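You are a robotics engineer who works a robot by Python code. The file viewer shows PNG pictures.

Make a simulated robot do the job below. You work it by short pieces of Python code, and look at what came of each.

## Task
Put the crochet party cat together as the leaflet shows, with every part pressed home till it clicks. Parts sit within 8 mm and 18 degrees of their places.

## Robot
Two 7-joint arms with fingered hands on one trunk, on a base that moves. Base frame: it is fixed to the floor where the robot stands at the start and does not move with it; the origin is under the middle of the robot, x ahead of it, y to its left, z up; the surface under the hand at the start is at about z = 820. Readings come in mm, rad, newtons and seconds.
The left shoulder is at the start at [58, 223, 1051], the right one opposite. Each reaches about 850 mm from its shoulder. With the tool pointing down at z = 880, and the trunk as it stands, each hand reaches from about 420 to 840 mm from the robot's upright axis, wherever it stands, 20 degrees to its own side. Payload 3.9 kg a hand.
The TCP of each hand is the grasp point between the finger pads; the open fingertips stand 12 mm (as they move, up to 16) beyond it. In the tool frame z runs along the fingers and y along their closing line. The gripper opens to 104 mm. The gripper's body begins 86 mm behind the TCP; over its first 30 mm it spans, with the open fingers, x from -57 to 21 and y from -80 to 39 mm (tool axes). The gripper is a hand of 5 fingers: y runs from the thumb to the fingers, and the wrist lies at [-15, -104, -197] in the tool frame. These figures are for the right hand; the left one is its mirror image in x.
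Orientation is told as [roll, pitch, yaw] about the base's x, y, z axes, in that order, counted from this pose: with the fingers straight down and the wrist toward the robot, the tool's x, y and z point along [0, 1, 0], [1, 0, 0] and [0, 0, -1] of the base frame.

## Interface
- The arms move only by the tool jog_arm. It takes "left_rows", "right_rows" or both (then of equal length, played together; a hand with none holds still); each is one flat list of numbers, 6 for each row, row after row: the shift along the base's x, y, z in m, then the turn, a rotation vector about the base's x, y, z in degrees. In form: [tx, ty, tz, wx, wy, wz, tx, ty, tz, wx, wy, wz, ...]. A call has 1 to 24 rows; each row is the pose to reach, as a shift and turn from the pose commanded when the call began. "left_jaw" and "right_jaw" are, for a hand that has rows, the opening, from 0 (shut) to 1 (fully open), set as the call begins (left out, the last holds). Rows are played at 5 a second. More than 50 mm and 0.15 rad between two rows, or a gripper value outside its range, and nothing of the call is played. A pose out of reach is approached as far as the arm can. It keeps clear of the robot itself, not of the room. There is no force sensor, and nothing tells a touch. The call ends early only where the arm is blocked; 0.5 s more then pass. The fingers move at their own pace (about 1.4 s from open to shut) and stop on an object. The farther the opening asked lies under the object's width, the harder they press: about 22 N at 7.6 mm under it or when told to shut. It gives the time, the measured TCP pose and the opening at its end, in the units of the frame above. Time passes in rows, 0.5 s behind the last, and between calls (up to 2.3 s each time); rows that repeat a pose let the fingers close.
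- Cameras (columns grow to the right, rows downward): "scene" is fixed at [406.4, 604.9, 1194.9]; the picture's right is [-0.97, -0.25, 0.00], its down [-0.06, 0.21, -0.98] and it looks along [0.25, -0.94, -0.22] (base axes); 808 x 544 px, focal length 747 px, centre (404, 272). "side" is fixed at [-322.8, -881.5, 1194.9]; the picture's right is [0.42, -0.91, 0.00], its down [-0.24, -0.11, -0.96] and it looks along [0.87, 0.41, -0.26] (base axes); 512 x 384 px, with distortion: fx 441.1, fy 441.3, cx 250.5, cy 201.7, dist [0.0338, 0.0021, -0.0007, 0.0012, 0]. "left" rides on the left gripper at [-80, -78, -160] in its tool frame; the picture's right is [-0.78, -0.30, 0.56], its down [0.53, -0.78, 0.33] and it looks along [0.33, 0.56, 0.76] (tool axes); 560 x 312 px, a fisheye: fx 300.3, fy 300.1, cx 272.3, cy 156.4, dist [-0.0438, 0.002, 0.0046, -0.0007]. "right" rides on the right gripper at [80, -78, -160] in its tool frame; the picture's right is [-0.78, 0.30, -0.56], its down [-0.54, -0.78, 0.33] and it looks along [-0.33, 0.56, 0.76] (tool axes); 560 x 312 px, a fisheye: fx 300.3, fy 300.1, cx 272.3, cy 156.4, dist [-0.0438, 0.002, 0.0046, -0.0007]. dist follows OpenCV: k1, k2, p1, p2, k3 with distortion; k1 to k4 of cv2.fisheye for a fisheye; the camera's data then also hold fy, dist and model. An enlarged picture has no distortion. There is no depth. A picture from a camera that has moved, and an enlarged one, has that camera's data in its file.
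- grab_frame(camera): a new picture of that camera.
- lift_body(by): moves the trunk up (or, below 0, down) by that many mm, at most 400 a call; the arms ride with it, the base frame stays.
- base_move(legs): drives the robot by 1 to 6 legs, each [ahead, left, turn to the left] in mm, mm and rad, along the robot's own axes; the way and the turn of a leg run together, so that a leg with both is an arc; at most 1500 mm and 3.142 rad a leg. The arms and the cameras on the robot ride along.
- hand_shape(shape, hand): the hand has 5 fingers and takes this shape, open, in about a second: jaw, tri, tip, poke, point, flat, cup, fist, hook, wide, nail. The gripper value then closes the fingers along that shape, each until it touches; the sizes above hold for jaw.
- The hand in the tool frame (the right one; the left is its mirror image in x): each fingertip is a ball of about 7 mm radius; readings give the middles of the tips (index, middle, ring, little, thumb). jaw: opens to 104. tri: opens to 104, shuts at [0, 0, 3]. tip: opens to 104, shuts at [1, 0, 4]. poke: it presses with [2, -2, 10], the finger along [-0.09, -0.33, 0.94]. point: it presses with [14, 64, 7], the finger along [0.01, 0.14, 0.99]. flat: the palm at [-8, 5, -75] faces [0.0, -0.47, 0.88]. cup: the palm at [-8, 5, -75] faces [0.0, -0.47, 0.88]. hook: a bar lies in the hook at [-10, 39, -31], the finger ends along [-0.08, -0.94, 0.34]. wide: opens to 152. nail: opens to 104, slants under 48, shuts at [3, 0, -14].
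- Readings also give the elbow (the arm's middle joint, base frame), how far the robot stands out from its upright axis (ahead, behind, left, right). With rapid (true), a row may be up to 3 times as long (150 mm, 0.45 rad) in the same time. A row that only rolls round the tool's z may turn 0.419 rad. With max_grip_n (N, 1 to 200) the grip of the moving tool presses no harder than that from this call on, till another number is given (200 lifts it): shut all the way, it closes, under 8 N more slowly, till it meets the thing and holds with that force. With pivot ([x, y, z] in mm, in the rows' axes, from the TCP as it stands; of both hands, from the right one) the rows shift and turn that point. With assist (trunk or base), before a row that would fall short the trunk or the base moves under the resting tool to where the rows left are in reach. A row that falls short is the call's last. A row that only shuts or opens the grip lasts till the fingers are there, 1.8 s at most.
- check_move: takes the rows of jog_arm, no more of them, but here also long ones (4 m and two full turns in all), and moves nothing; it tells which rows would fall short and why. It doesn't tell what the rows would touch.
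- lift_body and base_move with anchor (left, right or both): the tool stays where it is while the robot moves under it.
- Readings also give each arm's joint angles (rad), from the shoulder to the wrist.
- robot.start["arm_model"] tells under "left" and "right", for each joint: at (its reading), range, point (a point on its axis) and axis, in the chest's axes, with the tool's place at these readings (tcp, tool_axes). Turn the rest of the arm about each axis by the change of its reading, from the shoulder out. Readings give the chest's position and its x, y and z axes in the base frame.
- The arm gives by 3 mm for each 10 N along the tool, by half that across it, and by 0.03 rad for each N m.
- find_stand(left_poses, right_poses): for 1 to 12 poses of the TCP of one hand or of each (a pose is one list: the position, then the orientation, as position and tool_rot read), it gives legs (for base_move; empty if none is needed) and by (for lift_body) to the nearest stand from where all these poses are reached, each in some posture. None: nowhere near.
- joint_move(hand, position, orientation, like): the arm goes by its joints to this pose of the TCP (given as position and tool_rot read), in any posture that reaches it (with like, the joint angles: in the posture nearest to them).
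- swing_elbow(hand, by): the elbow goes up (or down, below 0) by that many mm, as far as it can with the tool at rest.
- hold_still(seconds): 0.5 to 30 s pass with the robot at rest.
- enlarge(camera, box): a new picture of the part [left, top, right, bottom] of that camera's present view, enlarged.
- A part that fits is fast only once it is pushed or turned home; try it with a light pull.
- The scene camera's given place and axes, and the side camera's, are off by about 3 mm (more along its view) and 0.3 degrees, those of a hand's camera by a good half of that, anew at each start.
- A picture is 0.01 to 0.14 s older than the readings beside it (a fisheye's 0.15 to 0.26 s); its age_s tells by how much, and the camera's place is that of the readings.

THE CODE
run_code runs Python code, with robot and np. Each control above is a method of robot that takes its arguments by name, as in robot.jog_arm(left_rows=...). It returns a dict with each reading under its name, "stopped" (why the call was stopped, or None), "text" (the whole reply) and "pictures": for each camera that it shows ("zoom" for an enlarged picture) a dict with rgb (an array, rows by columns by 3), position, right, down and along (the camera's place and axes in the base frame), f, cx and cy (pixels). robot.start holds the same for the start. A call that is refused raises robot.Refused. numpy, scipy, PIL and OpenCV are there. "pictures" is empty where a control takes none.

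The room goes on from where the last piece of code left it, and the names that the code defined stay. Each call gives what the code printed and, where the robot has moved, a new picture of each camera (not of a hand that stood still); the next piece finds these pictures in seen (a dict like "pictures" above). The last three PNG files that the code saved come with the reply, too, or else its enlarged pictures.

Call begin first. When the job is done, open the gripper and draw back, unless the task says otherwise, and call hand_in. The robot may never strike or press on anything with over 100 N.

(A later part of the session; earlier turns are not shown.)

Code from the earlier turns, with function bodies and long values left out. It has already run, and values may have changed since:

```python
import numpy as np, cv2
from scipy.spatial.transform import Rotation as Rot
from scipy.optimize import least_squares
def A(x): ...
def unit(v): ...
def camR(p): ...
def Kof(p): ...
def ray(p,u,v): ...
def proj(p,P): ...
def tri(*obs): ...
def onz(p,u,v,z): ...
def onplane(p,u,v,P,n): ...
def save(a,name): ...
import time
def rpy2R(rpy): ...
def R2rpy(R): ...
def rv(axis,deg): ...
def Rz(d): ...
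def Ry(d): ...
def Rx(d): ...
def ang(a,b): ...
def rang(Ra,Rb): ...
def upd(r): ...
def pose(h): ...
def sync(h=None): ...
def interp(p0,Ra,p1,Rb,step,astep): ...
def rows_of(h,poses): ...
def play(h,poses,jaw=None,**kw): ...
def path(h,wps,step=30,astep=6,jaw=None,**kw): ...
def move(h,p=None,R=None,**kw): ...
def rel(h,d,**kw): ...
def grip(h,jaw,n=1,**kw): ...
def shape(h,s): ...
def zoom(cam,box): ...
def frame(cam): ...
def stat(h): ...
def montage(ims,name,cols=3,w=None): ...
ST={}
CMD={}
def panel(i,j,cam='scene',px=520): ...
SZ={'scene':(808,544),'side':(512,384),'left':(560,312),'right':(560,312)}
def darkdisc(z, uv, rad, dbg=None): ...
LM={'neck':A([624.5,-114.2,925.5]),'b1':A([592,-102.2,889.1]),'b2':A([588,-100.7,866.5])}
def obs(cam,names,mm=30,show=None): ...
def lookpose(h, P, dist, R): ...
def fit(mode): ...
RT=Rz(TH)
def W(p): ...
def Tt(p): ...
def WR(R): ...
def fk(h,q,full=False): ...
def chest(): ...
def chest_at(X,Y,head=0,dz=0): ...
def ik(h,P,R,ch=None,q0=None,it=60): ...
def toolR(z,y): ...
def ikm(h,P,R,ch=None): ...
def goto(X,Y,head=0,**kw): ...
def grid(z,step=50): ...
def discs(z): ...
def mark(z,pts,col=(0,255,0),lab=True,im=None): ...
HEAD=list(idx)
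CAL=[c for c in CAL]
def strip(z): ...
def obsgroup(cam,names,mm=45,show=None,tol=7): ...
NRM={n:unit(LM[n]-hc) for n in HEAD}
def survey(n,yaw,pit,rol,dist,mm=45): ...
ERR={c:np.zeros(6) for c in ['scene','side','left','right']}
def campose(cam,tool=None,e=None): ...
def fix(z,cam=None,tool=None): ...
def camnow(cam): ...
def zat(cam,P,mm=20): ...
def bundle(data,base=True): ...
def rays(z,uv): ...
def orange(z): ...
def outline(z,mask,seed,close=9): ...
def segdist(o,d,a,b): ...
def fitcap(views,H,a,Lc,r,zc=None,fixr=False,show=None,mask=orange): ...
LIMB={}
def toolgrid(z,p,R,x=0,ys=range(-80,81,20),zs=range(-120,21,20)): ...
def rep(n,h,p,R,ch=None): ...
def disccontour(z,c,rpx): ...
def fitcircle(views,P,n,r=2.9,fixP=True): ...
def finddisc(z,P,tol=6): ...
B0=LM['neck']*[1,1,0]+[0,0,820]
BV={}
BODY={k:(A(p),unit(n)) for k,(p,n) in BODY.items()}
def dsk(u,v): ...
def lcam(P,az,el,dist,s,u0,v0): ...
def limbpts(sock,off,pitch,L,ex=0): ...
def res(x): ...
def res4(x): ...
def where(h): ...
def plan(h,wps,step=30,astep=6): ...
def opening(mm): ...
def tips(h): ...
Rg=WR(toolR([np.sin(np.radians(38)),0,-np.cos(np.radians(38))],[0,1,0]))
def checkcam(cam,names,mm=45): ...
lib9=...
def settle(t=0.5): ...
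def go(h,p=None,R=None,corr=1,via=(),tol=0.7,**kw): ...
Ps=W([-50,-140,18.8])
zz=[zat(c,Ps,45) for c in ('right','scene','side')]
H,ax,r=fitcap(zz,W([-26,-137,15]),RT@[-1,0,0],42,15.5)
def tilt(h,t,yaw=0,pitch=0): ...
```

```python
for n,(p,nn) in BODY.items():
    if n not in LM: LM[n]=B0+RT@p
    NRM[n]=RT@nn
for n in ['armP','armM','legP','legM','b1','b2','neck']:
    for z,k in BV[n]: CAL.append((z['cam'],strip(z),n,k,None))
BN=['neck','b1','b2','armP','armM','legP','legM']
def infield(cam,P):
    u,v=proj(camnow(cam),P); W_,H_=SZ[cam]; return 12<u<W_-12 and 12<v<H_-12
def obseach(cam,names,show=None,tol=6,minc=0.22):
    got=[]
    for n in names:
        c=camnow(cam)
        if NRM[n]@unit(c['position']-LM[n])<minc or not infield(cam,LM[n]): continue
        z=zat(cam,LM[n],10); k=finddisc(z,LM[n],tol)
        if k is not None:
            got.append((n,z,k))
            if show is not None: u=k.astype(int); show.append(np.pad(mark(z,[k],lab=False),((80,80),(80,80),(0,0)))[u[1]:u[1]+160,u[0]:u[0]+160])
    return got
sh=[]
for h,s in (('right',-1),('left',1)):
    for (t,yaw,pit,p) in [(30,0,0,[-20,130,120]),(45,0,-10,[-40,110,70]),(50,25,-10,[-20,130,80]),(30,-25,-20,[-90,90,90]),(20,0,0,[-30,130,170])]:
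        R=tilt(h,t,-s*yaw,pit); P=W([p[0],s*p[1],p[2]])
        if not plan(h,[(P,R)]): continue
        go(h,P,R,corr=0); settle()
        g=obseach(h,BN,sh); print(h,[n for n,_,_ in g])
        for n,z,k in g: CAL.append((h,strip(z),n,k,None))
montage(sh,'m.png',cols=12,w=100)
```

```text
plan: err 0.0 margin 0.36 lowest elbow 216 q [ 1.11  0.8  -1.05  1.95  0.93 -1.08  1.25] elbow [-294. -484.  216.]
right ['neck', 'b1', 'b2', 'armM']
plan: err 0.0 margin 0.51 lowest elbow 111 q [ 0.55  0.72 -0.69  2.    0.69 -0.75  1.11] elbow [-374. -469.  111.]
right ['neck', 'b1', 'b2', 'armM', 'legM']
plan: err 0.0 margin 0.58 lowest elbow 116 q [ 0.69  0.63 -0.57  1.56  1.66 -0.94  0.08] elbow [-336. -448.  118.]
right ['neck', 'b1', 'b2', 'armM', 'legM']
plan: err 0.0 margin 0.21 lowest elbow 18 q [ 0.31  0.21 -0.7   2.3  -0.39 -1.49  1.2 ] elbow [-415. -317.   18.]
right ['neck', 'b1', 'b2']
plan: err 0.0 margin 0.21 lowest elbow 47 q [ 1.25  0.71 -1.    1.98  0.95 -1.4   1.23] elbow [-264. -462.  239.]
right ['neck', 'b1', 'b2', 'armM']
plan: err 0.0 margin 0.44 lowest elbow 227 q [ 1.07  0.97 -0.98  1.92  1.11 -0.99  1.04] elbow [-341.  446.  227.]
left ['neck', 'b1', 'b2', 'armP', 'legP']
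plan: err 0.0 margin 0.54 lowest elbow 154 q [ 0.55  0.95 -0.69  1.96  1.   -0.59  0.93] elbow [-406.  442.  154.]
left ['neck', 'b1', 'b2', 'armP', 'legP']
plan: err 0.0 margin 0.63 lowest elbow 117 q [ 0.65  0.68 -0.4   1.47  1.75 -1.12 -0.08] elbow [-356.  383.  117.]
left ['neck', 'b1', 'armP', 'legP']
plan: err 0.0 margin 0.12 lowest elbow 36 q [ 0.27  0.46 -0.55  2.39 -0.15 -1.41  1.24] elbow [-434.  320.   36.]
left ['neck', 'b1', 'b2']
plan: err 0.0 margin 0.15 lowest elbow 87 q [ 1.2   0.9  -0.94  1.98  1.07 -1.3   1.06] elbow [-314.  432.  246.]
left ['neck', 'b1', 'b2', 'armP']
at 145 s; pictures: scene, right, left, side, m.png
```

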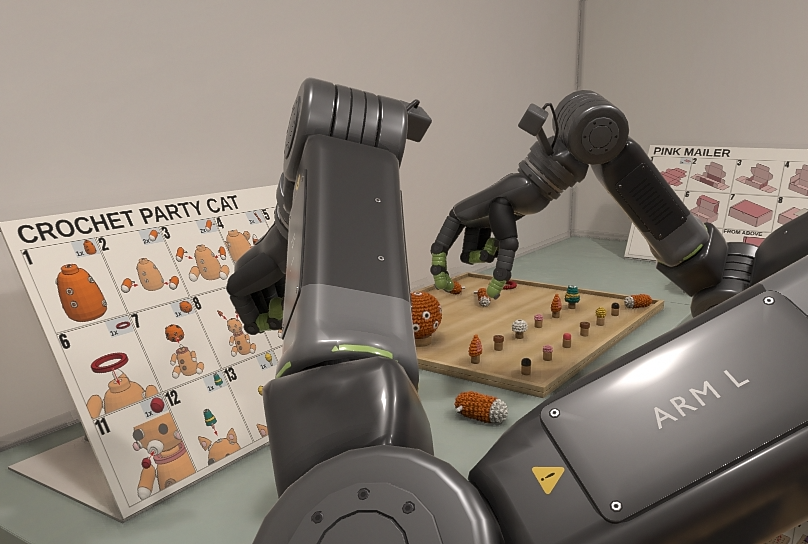

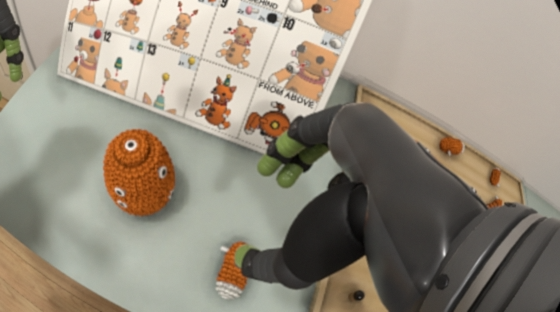

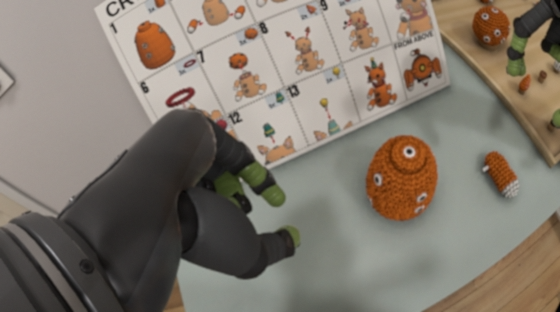

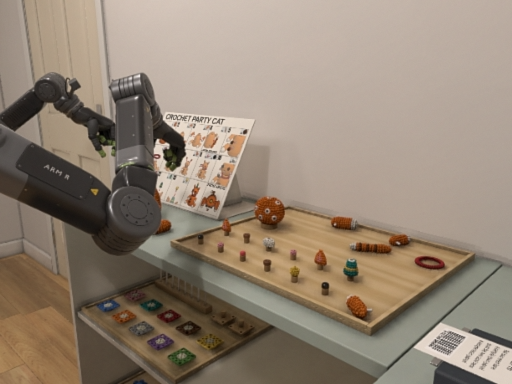

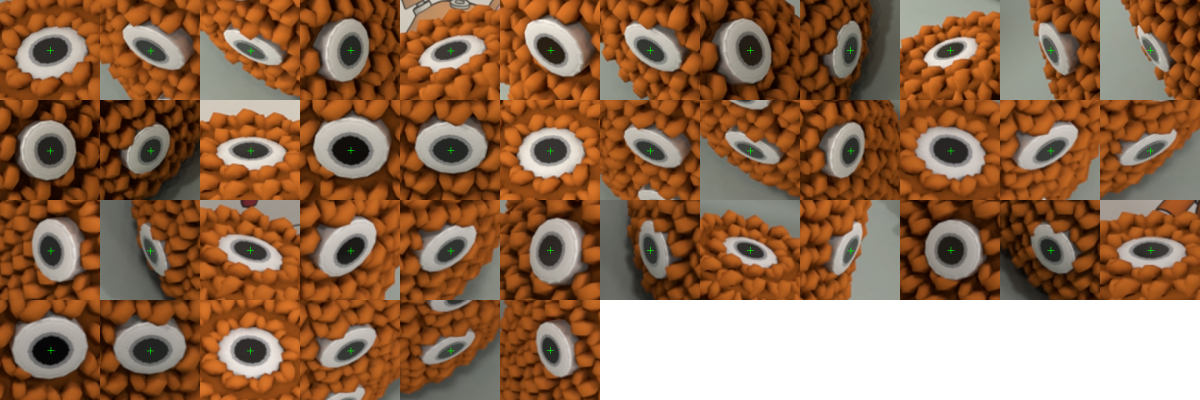

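```python
t0=time.time(); E_,L_=bundle(CAL,base=False); print(time.time()-t0)
ERR.update(E_); LM.update(L_)
for n in BN+HEAD+['muztop','hattop']: print(n,Tt(LM[n]))
import pickle; pickle.dump((ERR,LM,CAL),open('cal.pkl','wb'))
```

```text
rms 0.034800600351013455 worst [('right', 'earM', array([-0.02,  0.1 ])), ('right', 'eyeM', array([0.07, 0.1 ])), ('left', 'neck', array([-0.1,  0. ]))]
[[ 3.29  3.22 -2.3  -0.07 -2.46  2.05]
 [ 1.85  0.47 -0.78 -4.08 -0.05 -0.59]
 [-2.34  1.9  -0.84  1.94 -1.35  3.79]
 [-0.12 -0.56 -0.54  0.73 -0.43 -0.63]]
sd [[1.35 1.45 1.5  1.41 1.26 1.72]
 [1.92 1.52 2.02 1.76 1.66 1.36]
 [0.75 0.74 0.66 1.94 1.93 1.68]
 [0.63 0.66 0.58 1.81 1.77 1.29]]
base [ 0. -0. -0.] [0.01 0.01 0.01]
view noise [0.44 0.54 0.42 0.75 0.61 0.65]
176.85696148872375
neck [  5.79   1.6  101.17]
b1 [-31.65   0.99  65.04]
b2 [-35.79   0.91  41.05]
armP [ 5.19 36.78 73.04]
armM [  6.34 -33.61  73.02]
legP [ 4.98 43.76 24.04]
legM [  6.42 -40.67  23.92]
earP [ 168.29 -290.08   79.96]
top [ 168.38 -318.52   87.41]
earM [ 168.52 -346.97   79.96]
eyeP [ 138.65 -298.74   61.36]
eyeM [ 138.88 -338.56   61.24]
muz [ 134.46 -318.67   42.33]
chP [ 149.26 -284.37   43.22]
chM [ 149.5  -352.86   43.2 ]
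muztop [  48.89 -428.88   36.95]
hattop [  49.11 -638.58   50.28]
at 145 s; pictures: none, as the robot has not moved
```

```python
lib10=r'''
MODEL={'neck':([0,0,101.17],[0,0,1]),'b1':([-37.45,0,65.04],[-.97,0,.24]),'b2':([-41.57,0,41.05],[-.99,0,.13]),
 'armP':([0,35.2,73.03],[0,.925,.38]),'armM':([0,-35.2,73.03],[0,-.925,.38]),'legP':([0,42.22,23.98],[0,1,.03]),'legM':([0,-42.22,23.98],[0,-1,.03])}
MODEL={k:(A(p),unit(n)) for k,(p,n) in MODEL.items()}
CAT=(W([5.77,1.58,0]),RT@Rz(0.95))
def sock(n,cat=None):
    p,R=cat or CAT; return p+R@MODEL[n][0],R@MODEL[n][1]
def seeeyes(cam,names=None,cat=None,tol=7,minc=0.15,show=None):
    got=[]; c=camnow(cam)
    for n in names or MODEL:
        P,N=sock(n,cat)
        if N@unit(c['position']-P)<minc or not infield(cam,P): continue
        z=zat(cam,P,10); k=finddisc(z,P,tol)
        if k is not None:
            got.append((n,z,k))
            if show is not None: u=k.astype(int); show.append(np.pad(mark(z,[k],lab=False),((80,80),(80,80),(0,0)))[u[1]:u[1]+160,u[0]:u[0]+160])
    return got
def fitcat(got,cat=None,sp=(8,8,1.5),sr=(1,1,8),quiet=False):
    p0,Ra=cat or CAT; rs=[(MODEL[n][0],)+ray(z,*k) for n,z,k in got]; c0=A([0,0,60.])
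    def mk(x): R=Rot.from_rotvec(np.radians(x[3:])).as_matrix()@Ra; return p0+Ra@c0+x[:3]-R@c0,R
    def res(x):
        p,R=mk(x); return np.r_[np.concatenate([np.cross(p+R@m-o,d) for m,o,d in rs])/0.07,x[:3]/sp,x[3:]/sr]
    s=least_squares(res,np.zeros(6),loss='soft_l1',f_scale=3); p,R=mk(s.x)
    sd=np.sqrt(np.diag(np.linalg.inv(s.jac.T@s.jac)))
    if not quiet: print('cat by',sorted({z['cam'] for n,z,k in got}),[n for n,_,_ in got],'T',Tt(p),'rpy',Rot.from_matrix(RT.T@R).as_euler('xyz',degrees=True),'res %.2f'%(np.abs(res(s.x)[:-6]).max()*0.07),'sd',sd.round(1))
    return p,R
def locate(cam,names=None,cat=None,show=None,tol=7,**kw):
    g=seeeyes(cam,names,cat,tol=tol,show=show)
    if len(g)<2: print(cam,'sees only',[n for n,_,_ in g]); return None
    return fitcat(g,cat,**kw)
def rebase(z,cfrom,cto):
    """move a camera so that the cat as it saw it (cfrom) lands on cto"""
    D=cto[1]@cfrom[1].T; z=dict(z); M=D@camR(z); z.update(position=cto[0]+D@(z['position']-cfrom[0]),right=M[:,0],down=M[:,1],along=M[:,2]); return z
'''
open('lib10.py','w').write(lib10); exec(lib10)
locate('left'); locate('right')
grip('right',opening(94),max_grip_n=200)
Rg=tilt('right',30); G=W([-47,-139,15]); 
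go('right',G-Rg[:,2]*45,Rg,via=[(G-Rg[:,2]*60+[0,0,50],Rg)]); where('right'); print(ST['right_fingertips'])
z=zat('right',G,50); zs_=zat('scene',G,45)
H,ax,r=fitcap([z,zs_],LIMB['l1']['H'],LIMB['l1']['a'],42,15,zc=835,fixr=True); print(Tt(H),RT.T@ax,r)
montage([mark(k,proj(k,[H-ax*15,H+ax*55,H]),im=grid(k)) for k in (z,zs_)],'m.png')
```

```text
cat by ['left'] ['neck', 'b1', 'b2', 'armP', 'legP'] T [ 5.48  2.04 -0.08] rpy [-0.    0.04  1.01] res 0.02 sd [0.1 0.1 0.4 0.1 0.1 0.1]
cat by ['right'] ['neck', 'b1', 'b2', 'armM'] T [3.74 1.53 0.77] rpy [0.09 0.06 1.02] res 0.01 sd [0.2 0.1 0.5 0.2 0.2 0.2]
right T [ -48.6 -161.7   51.8] gap 95.0 cmd err [-1.6 -0.2 -2.2] 0.3 elbow [-372. -427.   76.] q [0.49, 0.541, -0.403, 2.005, 0.705, -1.302, 0.836]
[[8.8, 54.3, 3.3], [-7.9, 53.3, 4.4], [-24.7, -6.5, -55.2], [-37.1, -8.1, -61.5], [0.2, -54.4, 2.7]]
[ -29.91 -139.1    15.  ] [-1.   -0.01 -0.  ] 15.020021164934207
at 148 s; pictures: scene, right, side, m.png
```

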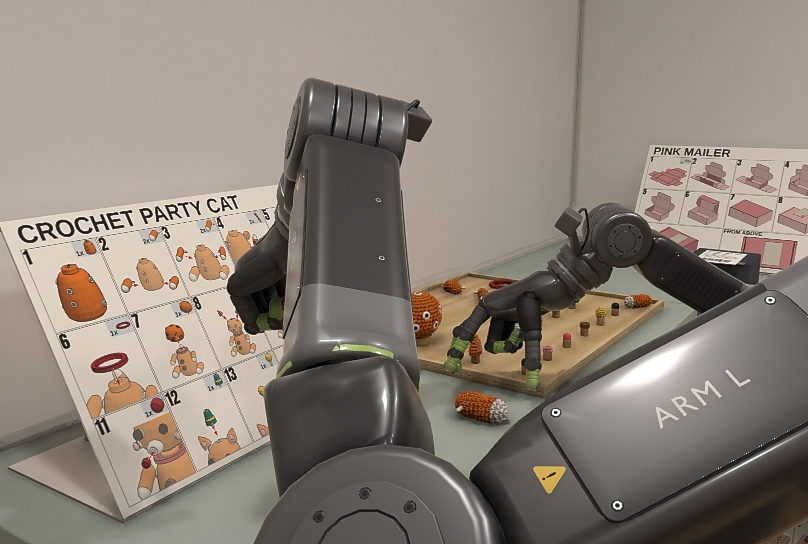

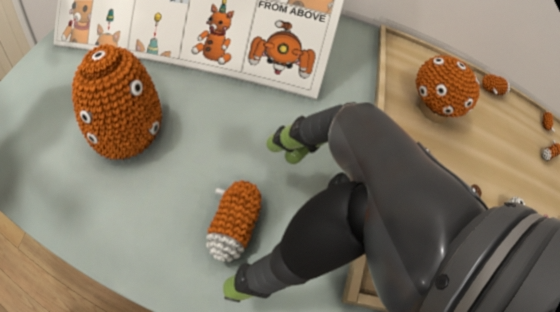

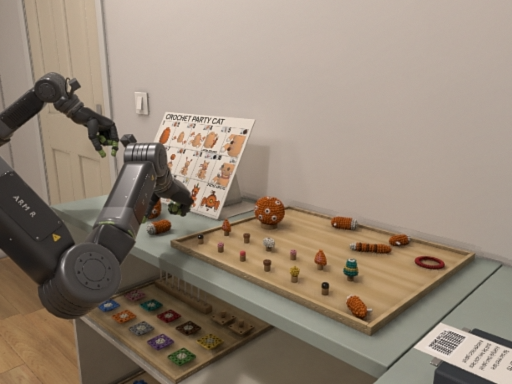

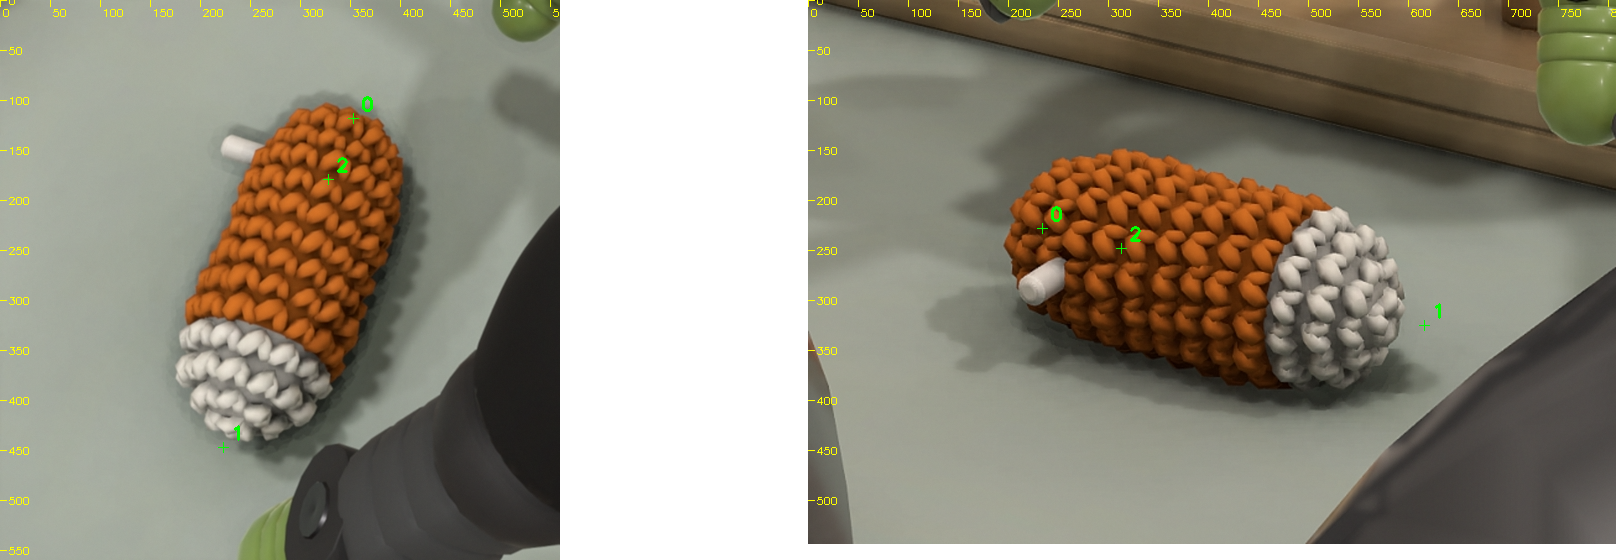

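```python
cr=locate('right'); zr=rebase(z,cr,CAT)
X,e=tri((zr,224,146),(zs_,223,291)); print('peg tip',Tt(X),e)
H,ax,r=fitcap([zr,zs_],H,ax,42,15,zc=835,fixr=True); print(Tt(H),RT.T@ax)
G=H+ax*16.5+(cr[0]-CAT[0])
pg=G-Rg[:,2]*3.5
go('right',pg-Rg[:,2]*12,Rg,step=15); go('right',pg,Rg,corr=0); where('right')
z0=zat('right',G,50)
grip('right',0.0,max_grip_n=200); where('right'); print(ST['right_fingertips'])
z1=zat('right',G,50); z2=zat('scene',G,45)
montage([z0['rgb'],z1['rgb'],z2['rgb']],'m.png',w=500)
```

```text
cat by ['right'] ['neck', 'b1', 'b2', 'armM', 'legM'] T [3.3  1.27 0.41] rpy [0.99 0.31 0.82] res 0.17 sd [0.2 0.1 0.2 0.1 0.2 0.2]
peg tip [ -26.92 -115.58   15.07] [0.08 0.08]
[ -26.82 -138.7    15.03] [-1. -0.  0.]
right T [ -46.3 -139.7   17.7] gap 95.0 cmd err [-0.5  1.1 -0.8] 0.4 elbow [-382. -411.   65.] q [0.447, 0.49, -0.457, 1.957, 0.62, -1.22, 0.822]
right T [ -46.5 -140.1   17.8] gap 62.7 cmd err [-0.7  0.7 -0.7] 0.4 elbow [-382. -411.   65.] q [0.445, 0.492, -0.457, 1.957, 0.62, -1.22, 0.822]
[[9.0, 36.7, 3.6], [-9.2, 37.2, 4.0], [-25.0, -7.1, -56.3], [-37.5, -7.9, -62.3], [0.1, -39.5, 2.9]]
at 152 s; pictures: scene, right, side, m.png
```

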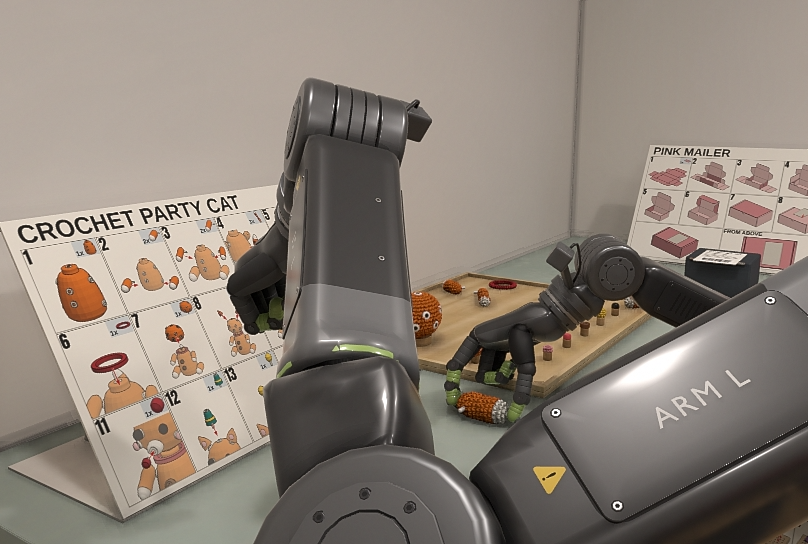

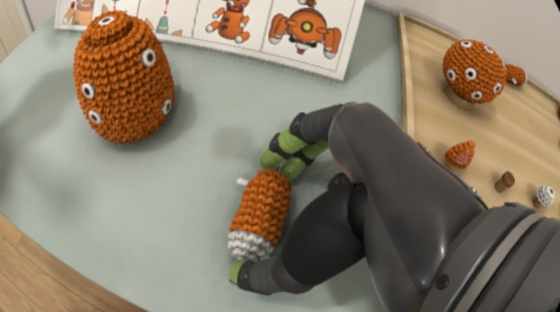

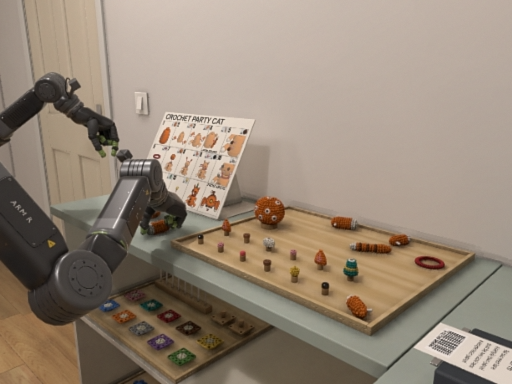

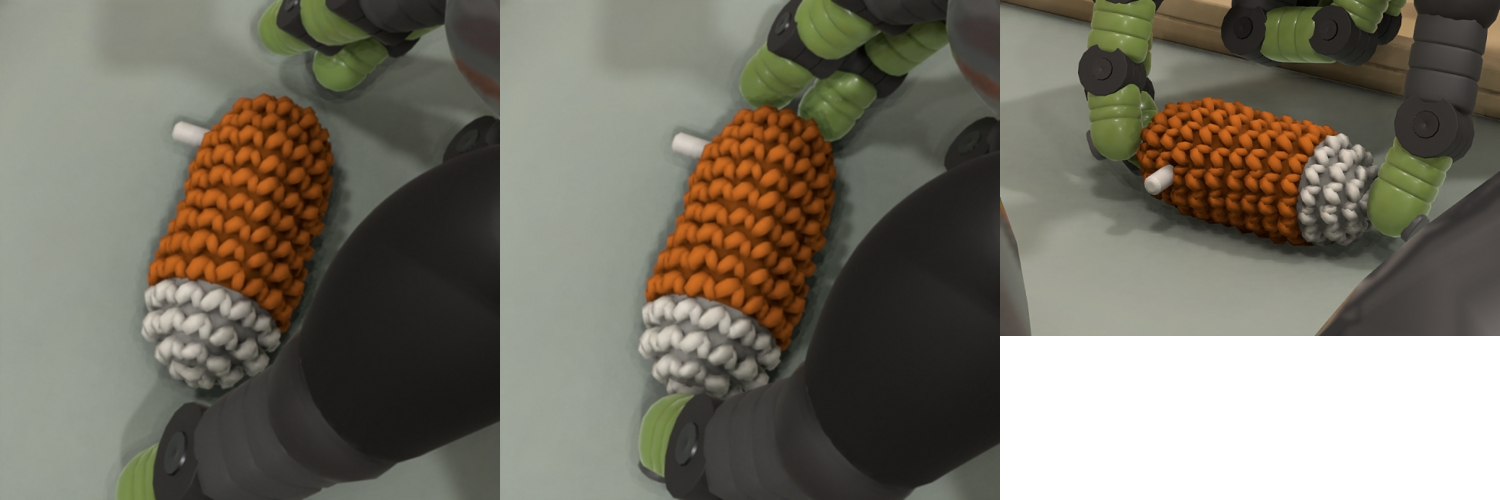

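```python
lib11=r'''
def pegpts(z,tip,d,r,L):
    """silhouette points of a peg (tip, direction d toward the tip) and their outward directions"""
    v=unit(tip-z['position']); s=unit(np.cross(d,v)); t=np.cross(s,d); t*=np.sign(t@v) if abs(t@v)>1e-6 else 1
    # t: radial direction whose picture lies toward the tip side
    tt=t*(-1 if d@v>0 else 1)
    P=[];Nn=[]
    for k in np.linspace(1.3,L,7):
        for g in (1,-1): P.append(tip-d*k+s*g*r); Nn.append(s*g)
    dp=unit(d-v*(d@v)); tt=t*np.sign(t@dp); c=abs(d@v)
    for a in np.radians([-40,-20,0,20,40]):
        w=tt*np.cos(a)+s*np.sin(a); p1=tip+w*(r-0.6); p2=tip-d*0.8+w*r
        P.append(p1 if p1@dp>p2@dp else p2); Nn.append(unit(dp*np.cos(a)+s*np.sin(a)*c))
    return np.array(P),np.array(Nn)
def fitpeg(views,tip,d,r=2.45,L=6.5,sd=0.15,ranges=(2.0,1.2,0.7,0.5),show=None,fixr=True,st=3):
    ims=[cv2.GaussianBlur(z['rgb'],(0,0),1.0).astype(np.float32) for z in views]; d0=unit(d); tip0=A(tip).copy(); x=np.r_[tip,d0,r]
    for rg in ranges:
        E=[]
        for z,im in zip(views,ims):
            P,Nn=pegpts(z,x[:3],unit(x[3:6]),x[6],L); uv=proj(z,P); n=proj(z,P+Nn*0.1)-uv; n/=np.linalg.norm(n,axis=1)[:,None]
            sc=z['f']/np.linalg.norm(x[:3]-z['position']); ks=np.arange(-rg*sc,rg*sc,0.25)
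            S_=cv2.remap(im,(uv[:,0,None]+n[:,0,None]*ks).astype(np.float32),(uv[:,1,None]+n[:,1,None]*ks).astype(np.float32),cv2.INTER_LINEAR)
            Sx=np.concatenate([S_.mean(2,keepdims=True)*1.0,(S_[...,0:1]-S_[...,1:2])*3,(S_[...,2:3]-S_[...,1:2])*3],2)
            g=np.linalg.norm(np.gradient(Sx,axis=1),axis=2)*np.exp(-0.5*(ks/(rg*sc))**2); k=g.argmax(1)
            E.append((uv+n*ks[k][:,None],n,sc,np.minimum(g.max(1)/1.5,1)))
        def res(x):
            out=[]
            for z,(e,n,sc,w) in zip(views,E):
                P,_=pegpts(z,x[:3],unit(x[3:6]),x[6],L); out+=list(((proj(z,P)-e)*n).sum(1)/sc*w/0.12)
            return np.r_[out,(x[3:6]-d0)/sd,(x[6]-r)/(0.01 if fixr else 1),(x[:3]-tip0)/st]
        s=least_squares(res,x,loss='cauchy',f_scale=1.5); x=s.x
    if show is not None:
        for z,(e,n,sc,w) in zip(views,E):
            u=proj(z,x[:3]-unit(x[3:6])*3); k=16/sc; M=np.array([[k,0,150-k*u[0]],[0,k,150-k*u[1]]]); im=cv2.warpAffine(z['rgb'],M,(300,300),flags=cv2.INTER_CUBIC)
            for p in proj(z,pegpts(z,x[:3],unit(x[3:6]),x[6],L)[0]): cv2.circle(im,tuple((M@[*p,1]).round().astype(int)),2,(0,255,0),-1)
            for p in e: cv2.circle(im,tuple((M@[*p,1]).round().astype(int)),1,(255,0,255),-1)
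            cv2.drawMarker(im,tuple((M@[*proj(z,x[:3]),1]).round().astype(int)),(0,0,255),0,9,1); show.append(im)
    return x[:3],unit(x[3:6]),x[6]
def intool(h,P,*ds):
    p,R=pose(h); return (R.T@(P-p),)+tuple(R.T@d for d in ds)
def inworld(h,P,*ds):
    p,R=pose(h); return (p+R@P,)+tuple(R@d for d in ds)
'''
open('lib11.py','w').write(lib11); exec(lib11)
PEG=intool('right',X+(cr[0]-CAT[0])+RT@[-2,0,0],RT@[0,1,0],ax)
go('right',W([-46,-135,50]),Rg,step=10,corr=0); settle(); where('right')
cr=locate('right')
tp,d,a=inworld('right',*PEG); sh=[]
vs=[zat('right',tp,12),rebase(zat('scene',tp-(cr[0]-CAT[0]),12),CAT,cr)]
tp2,d2,r=fitpeg(vs,tp,d,show=sh,fixr=False); print(tp2-tp,RT.T@d2,r)
montage(sh,'m.png')
```

```text
right T [ -45.9 -134.7   48.9] gap 57.5 cmd err [ 0.1  0.3 -1.1] 0.2 elbow [-362. -408.   71.] q [0.517, 0.489, -0.461, 1.995, 0.646, -1.306, 0.871]
cat by ['right'] ['neck', 'b1', 'b2', 'armM', 'legM'] T [ 5.54  1.26 -1.73] rpy [-0.07  0.04  1.01] res 0.02 sd [0.2 0.1 0.2 0.1 0.2 0.2]
[0.26 1.12 0.21] [-0.11  0.98  0.17] 3.328571191116568
at 153 s; pictures: scene, right, side, m.png
```

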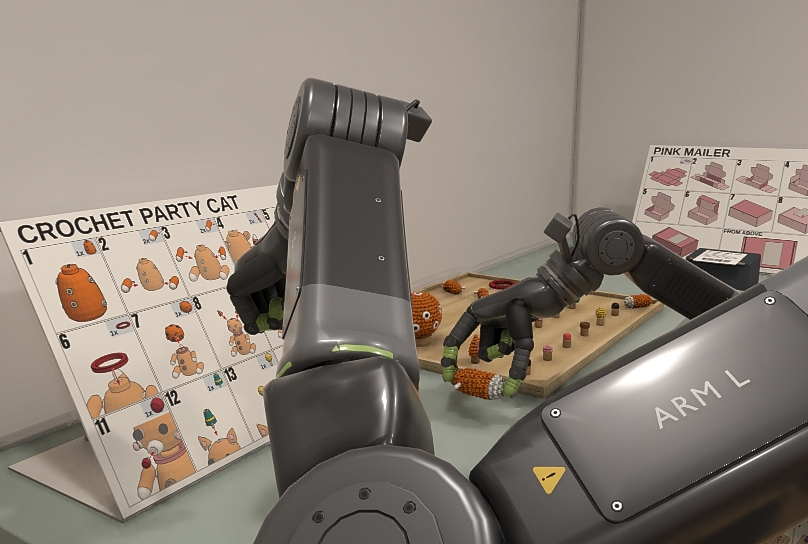

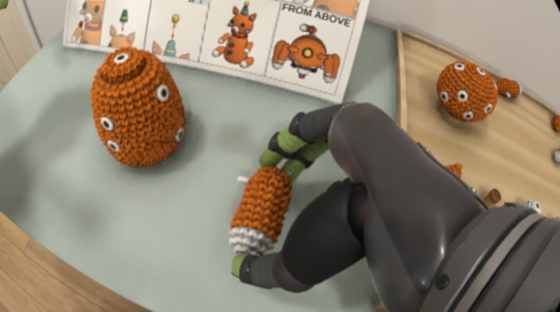

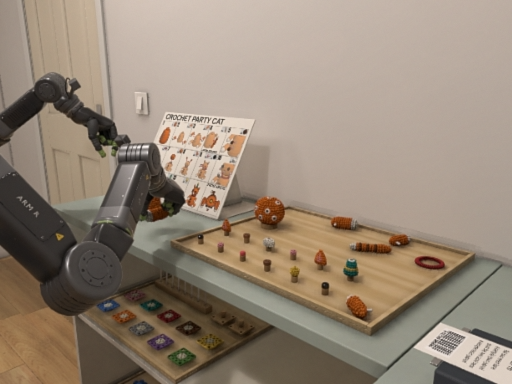

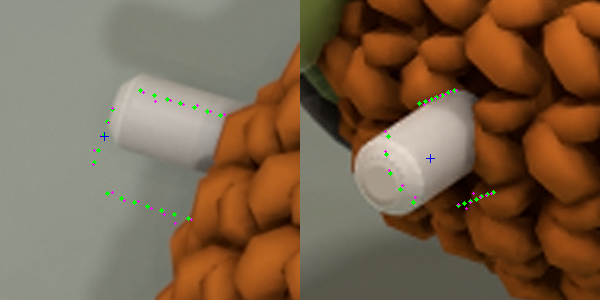

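```python
lib12=r'''
def searchpeg(z,tip,d,r=2.45,L=6.5,rg=6):
    im=cv2.GaussianBlur(z['rgb'],(0,0),1.5).astype(np.float32)
    ch=np.dstack([im.mean(2),(im[...,0]-im[...,1])*2,(im[...,2]-im[...,1])*2]); gx=np.gradient(ch,axis=1); gy=np.gradient(ch,axis=0)
    P,Nn=pegpts(z,tip,d,r,L); uv=proj(z,P); n=proj(z,P+Nn*0.1)-uv; n/=np.linalg.norm(n,axis=1)[:,None]
    sc=z['f']/np.linalg.norm(tip-z['position']); k=int(rg*sc); ox,oy=np.meshgrid(np.arange(-k,k+1),np.arange(-k,k+1))
    sm=lambda I,p: cv2.remap(I,(ox+p[0]).astype(np.float32),(oy+p[1]).astype(np.float32),cv2.INTER_LINEAR)
    E=0
    for p,m in zip(uv,n): E=E+np.sqrt(np.minimum(np.linalg.norm(sm(gx,p)*m[0]+sm(gy,p)*m[1],axis=2),10))
    mx=im.max(2); mn=im.min(2); wh=((mn>0.68*mx)&(im[...,0]>=im[...,1]-1)&(mx>60)).astype(np.float32)*np.clip(mx/170,0.5,1)
    s=unit(np.cross(d,tip-z['position'])); I=0
    for p in proj(z,[tip-d*a+s*b for a in (1,2.5,4,5.5) for b in (-1.4,0,1.4)]): I=I+sm(wh,p)/12
    Sc=E*(0.1+I)*np.exp(-0.5*(ox**2+oy**2)/(2.5*k)**2); i=np.unravel_index(Sc.argmax(),Sc.shape)
    return proj(z,tip)+[ox[i],oy[i]]
def findpeg(views,tip,d,show=None,rg=6,**kw):
    us=[searchpeg(z,tip,d,rg=rg,L=kw.get('L',6.5)) for z in views]
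    if len(views)>1: t,e=tri(*[(z,*u) for z,u in zip(views,us)])
    else:
        o,v=ray(views[0],*us[0]); t=o+v*((tip-o)@v); e=0
    out=fitpeg(views,t,d,ranges=(1.0,0.7,0.5),show=show,**kw)
    print('peg moved',(RT.T@(out[0]-tip)).round(1),'ray miss',np.round(e,2),'dir',RT.T@out[1],'r %.2f'%out[2]); return out[:2]
'''
open('lib12.py','w').write(lib12); exec(lib12)
sh=[]; tp2,d2=findpeg(vs,tp,d,show=sh,fixr=False); montage(sh,'m.png'); print(Tt(tp2))
```

```text
peg moved [ 3.2  1.5 -1.9] ray miss [0.05 0.05] dir [-0.03  1.    0.  ] r 2.47
[ -27.7  -108.99   44.83]
at 153 s; pictures: m.png
```

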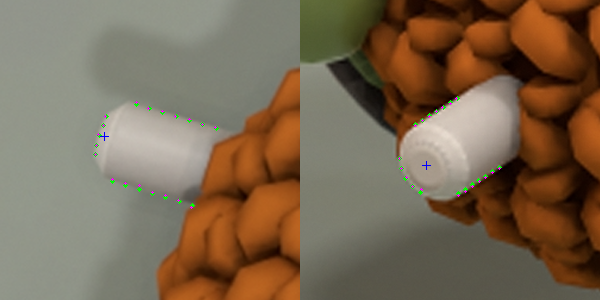

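```python
vs=[zat('right',tp2-d2*23+a*16,45),rebase(zat('scene',tp2-d2*23+a*16,40),CAT,cr)]
Hh,a2,_=fitcap(vs,tp2-d2*23,a,42,15,fixr=True); print('axis',RT.T@a2,ang(a2,d2))
PEG=intool('right',tp2,d2,a2); print(PEG)
shape('left','jaw'); grip('left',1.0)
Rl=tilt('left',45,-15); Gl=CAT[0]+[0,0,52]+RT@[0,2,0]; pl_=Gl-Rl[:,2]*3
wps=[(pl_-Rl[:,2]*110,Rl),(pl_-Rl[:,2]*45,Rl)]
plan('left',wps+[(pl_,Rl)])
go('left',*wps[1],via=wps[:1],corr=0); cl=locate('left'); where('left')
```

```text
axis [-1.   -0.01 -0.01] 88.80089910628824
(array([20.11, 18.34, 16.35]), array([ 0.87, -0.02,  0.5 ]), array([-0., -1.,  0.]))
plan: err 0.0 margin 0.61 lowest elbow 132 q [ 0.84  0.56 -0.8   1.55  1.29 -0.88  0.55] elbow [-303.  345.  132.]
cat by ['left'] ['neck', 'b1', 'armP'] T [ 6.01  1.35 -0.79] rpy [0.62 0.6  1.27] res 0.02 sd [0.1 0.2 0.4 0.4 0.2 0.2]
left T [13.5 36.3 85.5] gap 97.6 cmd err [-1.1 -0.1 -0.4] 0.3 elbow [-310.  332.  118.] q [0.78, 0.503, -0.543, 1.557, 1.258, -1.1, 0.475]
at 158 s; pictures: scene, left, side, 340_zoom.png, 341_zoom.png, 342_zoom.png
```

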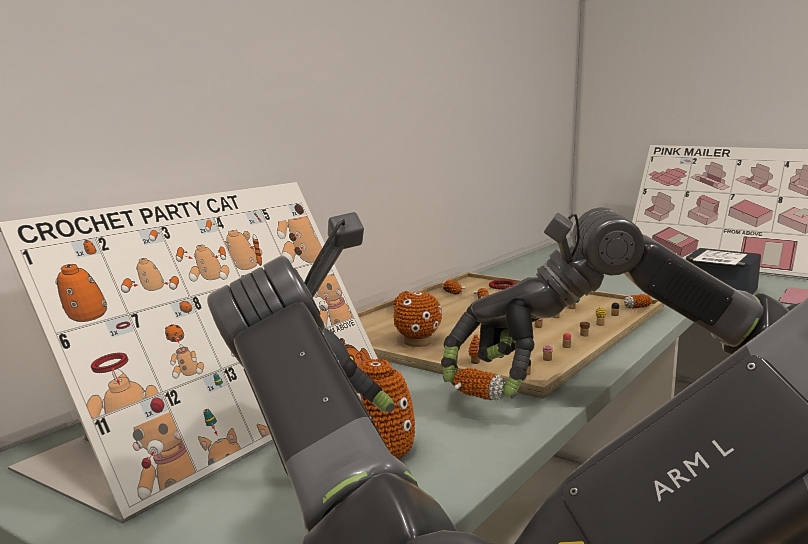

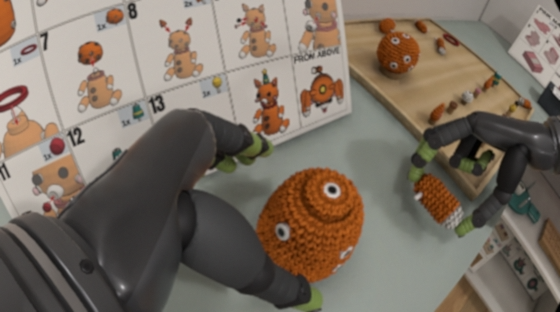

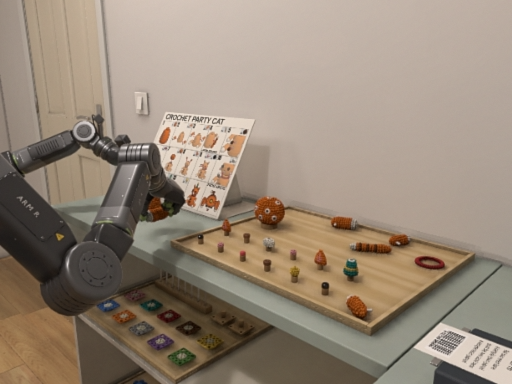

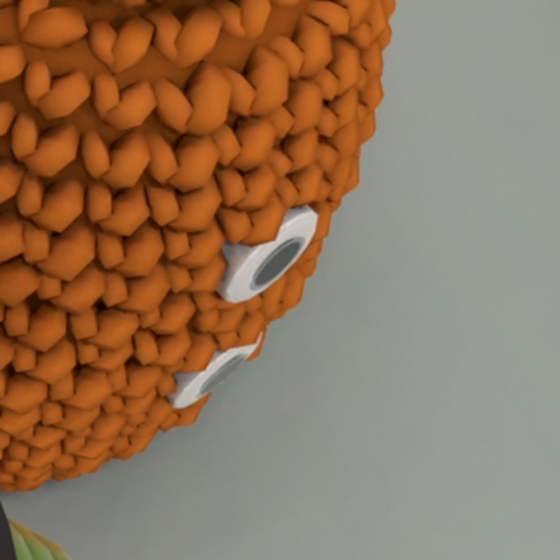

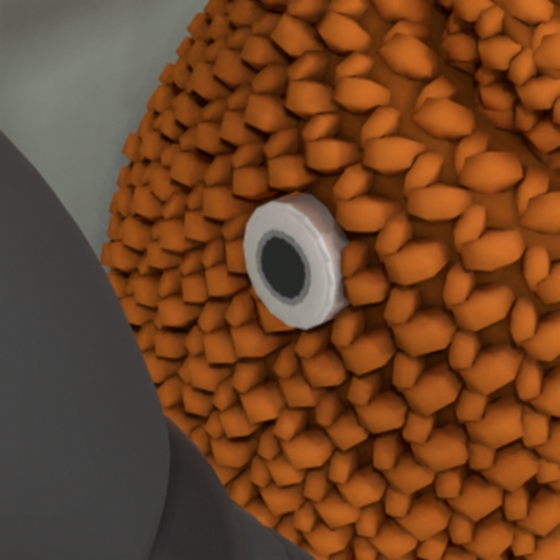

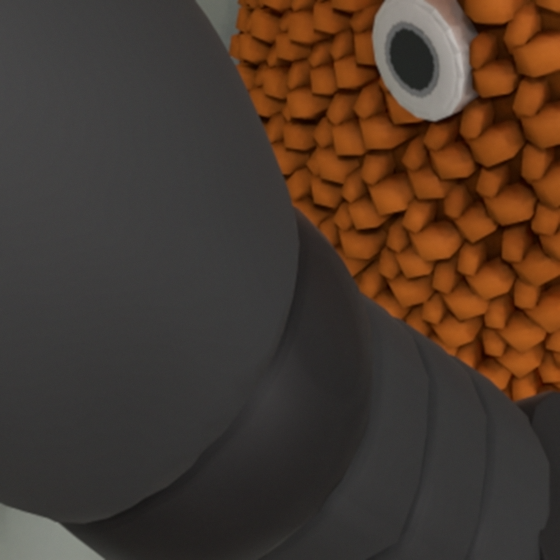

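```python
def blank(): save(np.zeros((8,8,3)),'z.png')
print(ST['left_fingertips']); grip('left',1.0,n=3); print(ST['left_finger_gap'],ST['left_fingertips'])
go('left',pl_,Rl,step=12); where('left'); print(ST['left_fingertips'])
locate('right')
grip('left',0.0,max_grip_n=12); where('left'); print(ST['left_fingertips'])
cr=locate('right'); cl=locate('left')
z=zat('right',CAT[0]+[0,0,55],70); save(z['rgb'],'m.png')
```

```text
[[-5.9, 55.3, 4.3], [11.1, 58.3, 3.7], [27.7, 60.1, 0.5], [43.6, 57.0, -18.6], [-0.2, -59.1, 2.2]]
97.6 [[-5.9, 55.3, 4.3], [11.1, 58.3, 3.7], [27.7, 60.1, 0.5], [43.6, 57.0, -18.6], [-0.2, -59.1, 2.2]]
left T [ 4.9  7.2 56.1] gap 97.6 cmd err [-1.4  1.5  2. ] 0.3 elbow [-315.  315.  104.] q [0.73, 0.45, -0.579, 1.55, 1.194, -1.03, 0.48]
[[-5.9, 55.3, 4.3], [11.1, 58.3, 3.7], [27.7, 60.1, 0.5], [43.6, 57.0, -18.6], [-0.2, -59.1, 2.2]]
cat by ['right'] ['neck', 'b1', 'b2', 'armM', 'legM'] T [ 5.38  1.21 -1.66] rpy [-0.12  0.11  1.05] res 0.04 sd [0.2 0.1 0.2 0.1 0.2 0.2]
left T [ 5.1  7.3 56.3] gap 80.3 cmd err [-1.3  1.7  2.2] 0.4 elbow [-315.  315.  104.] q [0.73, 0.45, -0.579, 1.552, 1.194, -1.03, 0.48]
[[-6.8, 41.1, 3.5], [10.9, 41.8, 4.6], [27.6, 38.1, -0.6], [41.8, 35.8, -11.6], [-0.4, -47.1, 3.6]]
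cat by ['right'] ['neck', 'b1', 'b2', 'armM', 'legM'] T [ 2.52  1.72 -1.59] rpy [-0.1   0.07  1.74] res 0.03 sd [0.2 0.1 0.2 0.1 0.2 0.2]
cat by ['left'] ['neck', 'b1'] T [1.27 1.5  0.34] rpy [-0.01  0.27  1.37] res 0.00 sd [0.3 1.  1.1 1.  0.7 1.1]
at 166 s; pictures: scene, left, side, m.png
```

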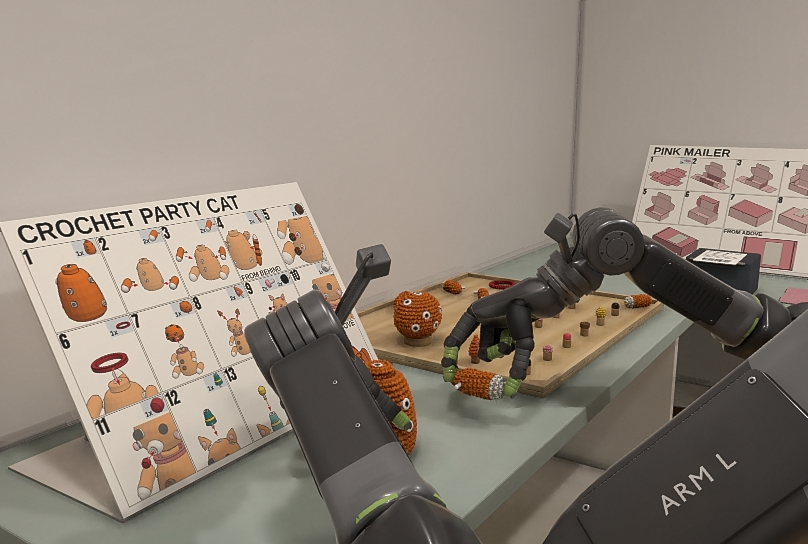

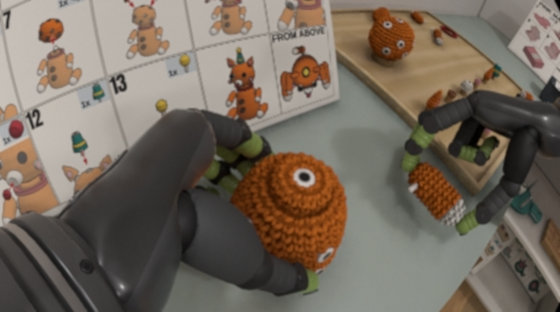

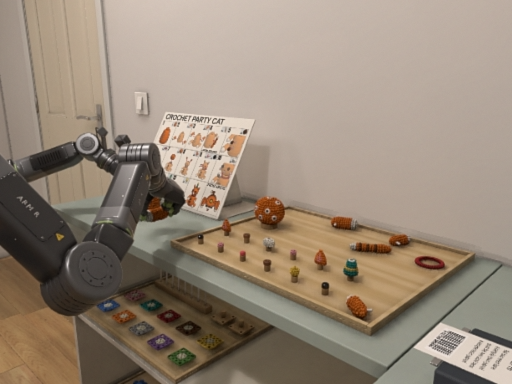

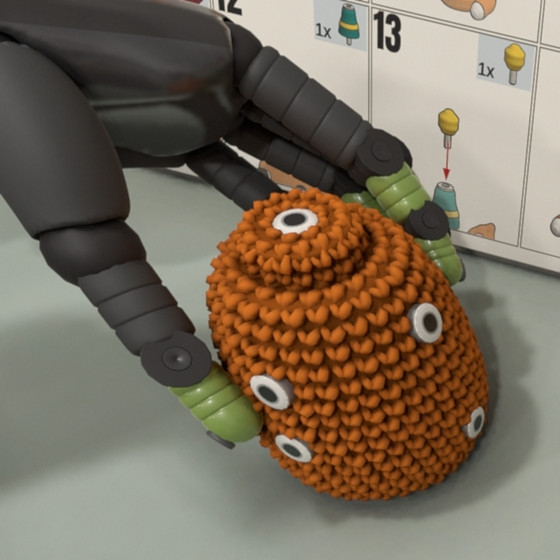

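```python
lib13=r'''
def frm(d,a):
    d=unit(d); a=A(a); a=unit(a-d*(a@d)); return np.stack([d,a,np.cross(d,a)],1)
def limbaxis(n,pitch):
    nn=MODEL[n][1]; f=A([-1,0,0.]); dn=np.cross(nn,f); dn*=-np.sign(dn[2]); return np.cos(np.radians(pitch))*f+np.sin(np.radians(pitch))*dn
def goal(cat,n,acat,peg,s):
    """tool pose that puts the peg tip s mm before socket n; acat = roll reference in the cat frame"""
    P,N=sock(n,cat); R=frm(-N,cat[1]@acat)@frm(peg[1],peg[2]).T
    return P+N*s-R@peg[0],R
def pegerr(h,cat,n,acat,peg):
    P,N=sock(n,cat); t,d,a=inworld(h,*peg); F=frm(N,cat[1]@acat); e=F.T@(t-P)
    roll=np.degrees(np.arctan2(a@F[:,2],a@F[:,1]))
    print('  tip: out %.2f, across %.2f %.2f; tilt %.1f roll %.1f'%(*e,ang(d,-N),roll)); return e
def nudge(h,p,R,**kw):
    """differential move: from the pose as read to (p,R)"""
    q,Q=pose(h); c,C=CMD[h]; return move(h,c+(p-q),R@Q.T@C,**kw)
def servo(h,n,acat,peg,s,it=4,tol=0.3,names=None,**kw):
    global CAT
    for k in range(it+1):
        c=locate(h,names,quiet=k>0,**kw)
        if c is None: return None
        CAT=c; p,R=goal(c,n,acat,peg,s); e=pegerr(h,c,n,acat,peg)
        if (np.hypot(e[1],e[2])<tol and abs(e[0]-s)<1 and rang(R,pose(h)[1])<1) or k==it: return c
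        nudge(h,p,R,step=8)
'''
open('lib13.py','w').write(lib13); exec(lib13)
grip('left',0.0,n=4,max_grip_n=200); where('left'); CAT=locate('right')
aL=limbaxis('legM',10)
p,R=goal(CAT,'legM',aL,PEG,20); plan('right',[(p,R)])
go('right',p,R,corr=0,step=15); where('right')
servo('right','legM',aL,PEG,6); where('right')
tp,d,a=inworld('right',*PEG); sh=[]
z=zat('right',tp,12); findpeg([z],tp,d,show=sh,rg=3)
z=zat('right',tp,55); montage([z['rgb'],sh[0]],'m.png')
```

```text
left T [ 5.1  7.  56.4] gap 78.1 cmd err [-1.2  1.4  2.3] 0.4 elbow [-315.  315.  104.] q [0.73, 0.45, -0.579, 1.552, 1.192, -1.028, 0.478]
cat by ['right'] ['neck', 'b1', 'b2', 'armM', 'legM'] T [ 2.46  1.76 -1.69] rpy [-0.14  0.19  1.79] res 0.03 sd [0.2 0.1 0.2 0.1 0.2 0.2]
plan: err 0.0 margin 0.55 lowest elbow 85 q [ 0.62  0.5  -0.76  1.88  0.43 -1.03  1.03] elbow [-340. -409.   86.]
right T [-13.7 -84.   26.5] gap 57.1 cmd err [0.4 2.  1.7] 0.4 elbow [-361. -372.   52.] q [0.503, 0.36, -0.567, 1.888, 0.391, -1.108, 0.848]
cat by ['right'] ['neck', 'b1', 'b2', 'armM'] T [ 2.95  4.11 -0.18] rpy [-0.28  0.05  1.98] res 0.01 sd [0.1 0.2 0.2 0.3 0.3 0.3]
  tip: out 20.44, across 0.10 -0.30; tilt 0.6 roll 0.0
  tip: out 7.41, across -0.34 0.45; tilt 0.4 roll -0.0
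  tip: out 4.88, across -0.05 0.44; tilt 0.6 roll -0.1
  tip: out 3.73, across 0.55 -0.04; tilt 0.1 roll 0.2
  tip: out 5.30, across -0.07 0.33; tilt 0.6 roll -0.1
right T [-15.  -71.9  25.4] gap 56.9 cmd err [-0.4  1.5  0.6] 0.3 elbow [-360. -360.   52.] q [0.504, 0.328, -0.583, 1.885, 0.349, -1.124, 0.867]
peg moved [-2.1 -1.2  1.9] ray miss 0 dir [-0.01  1.   -0.04] r 2.45
at 171 s; pictures: scene, right, side, m.png
```

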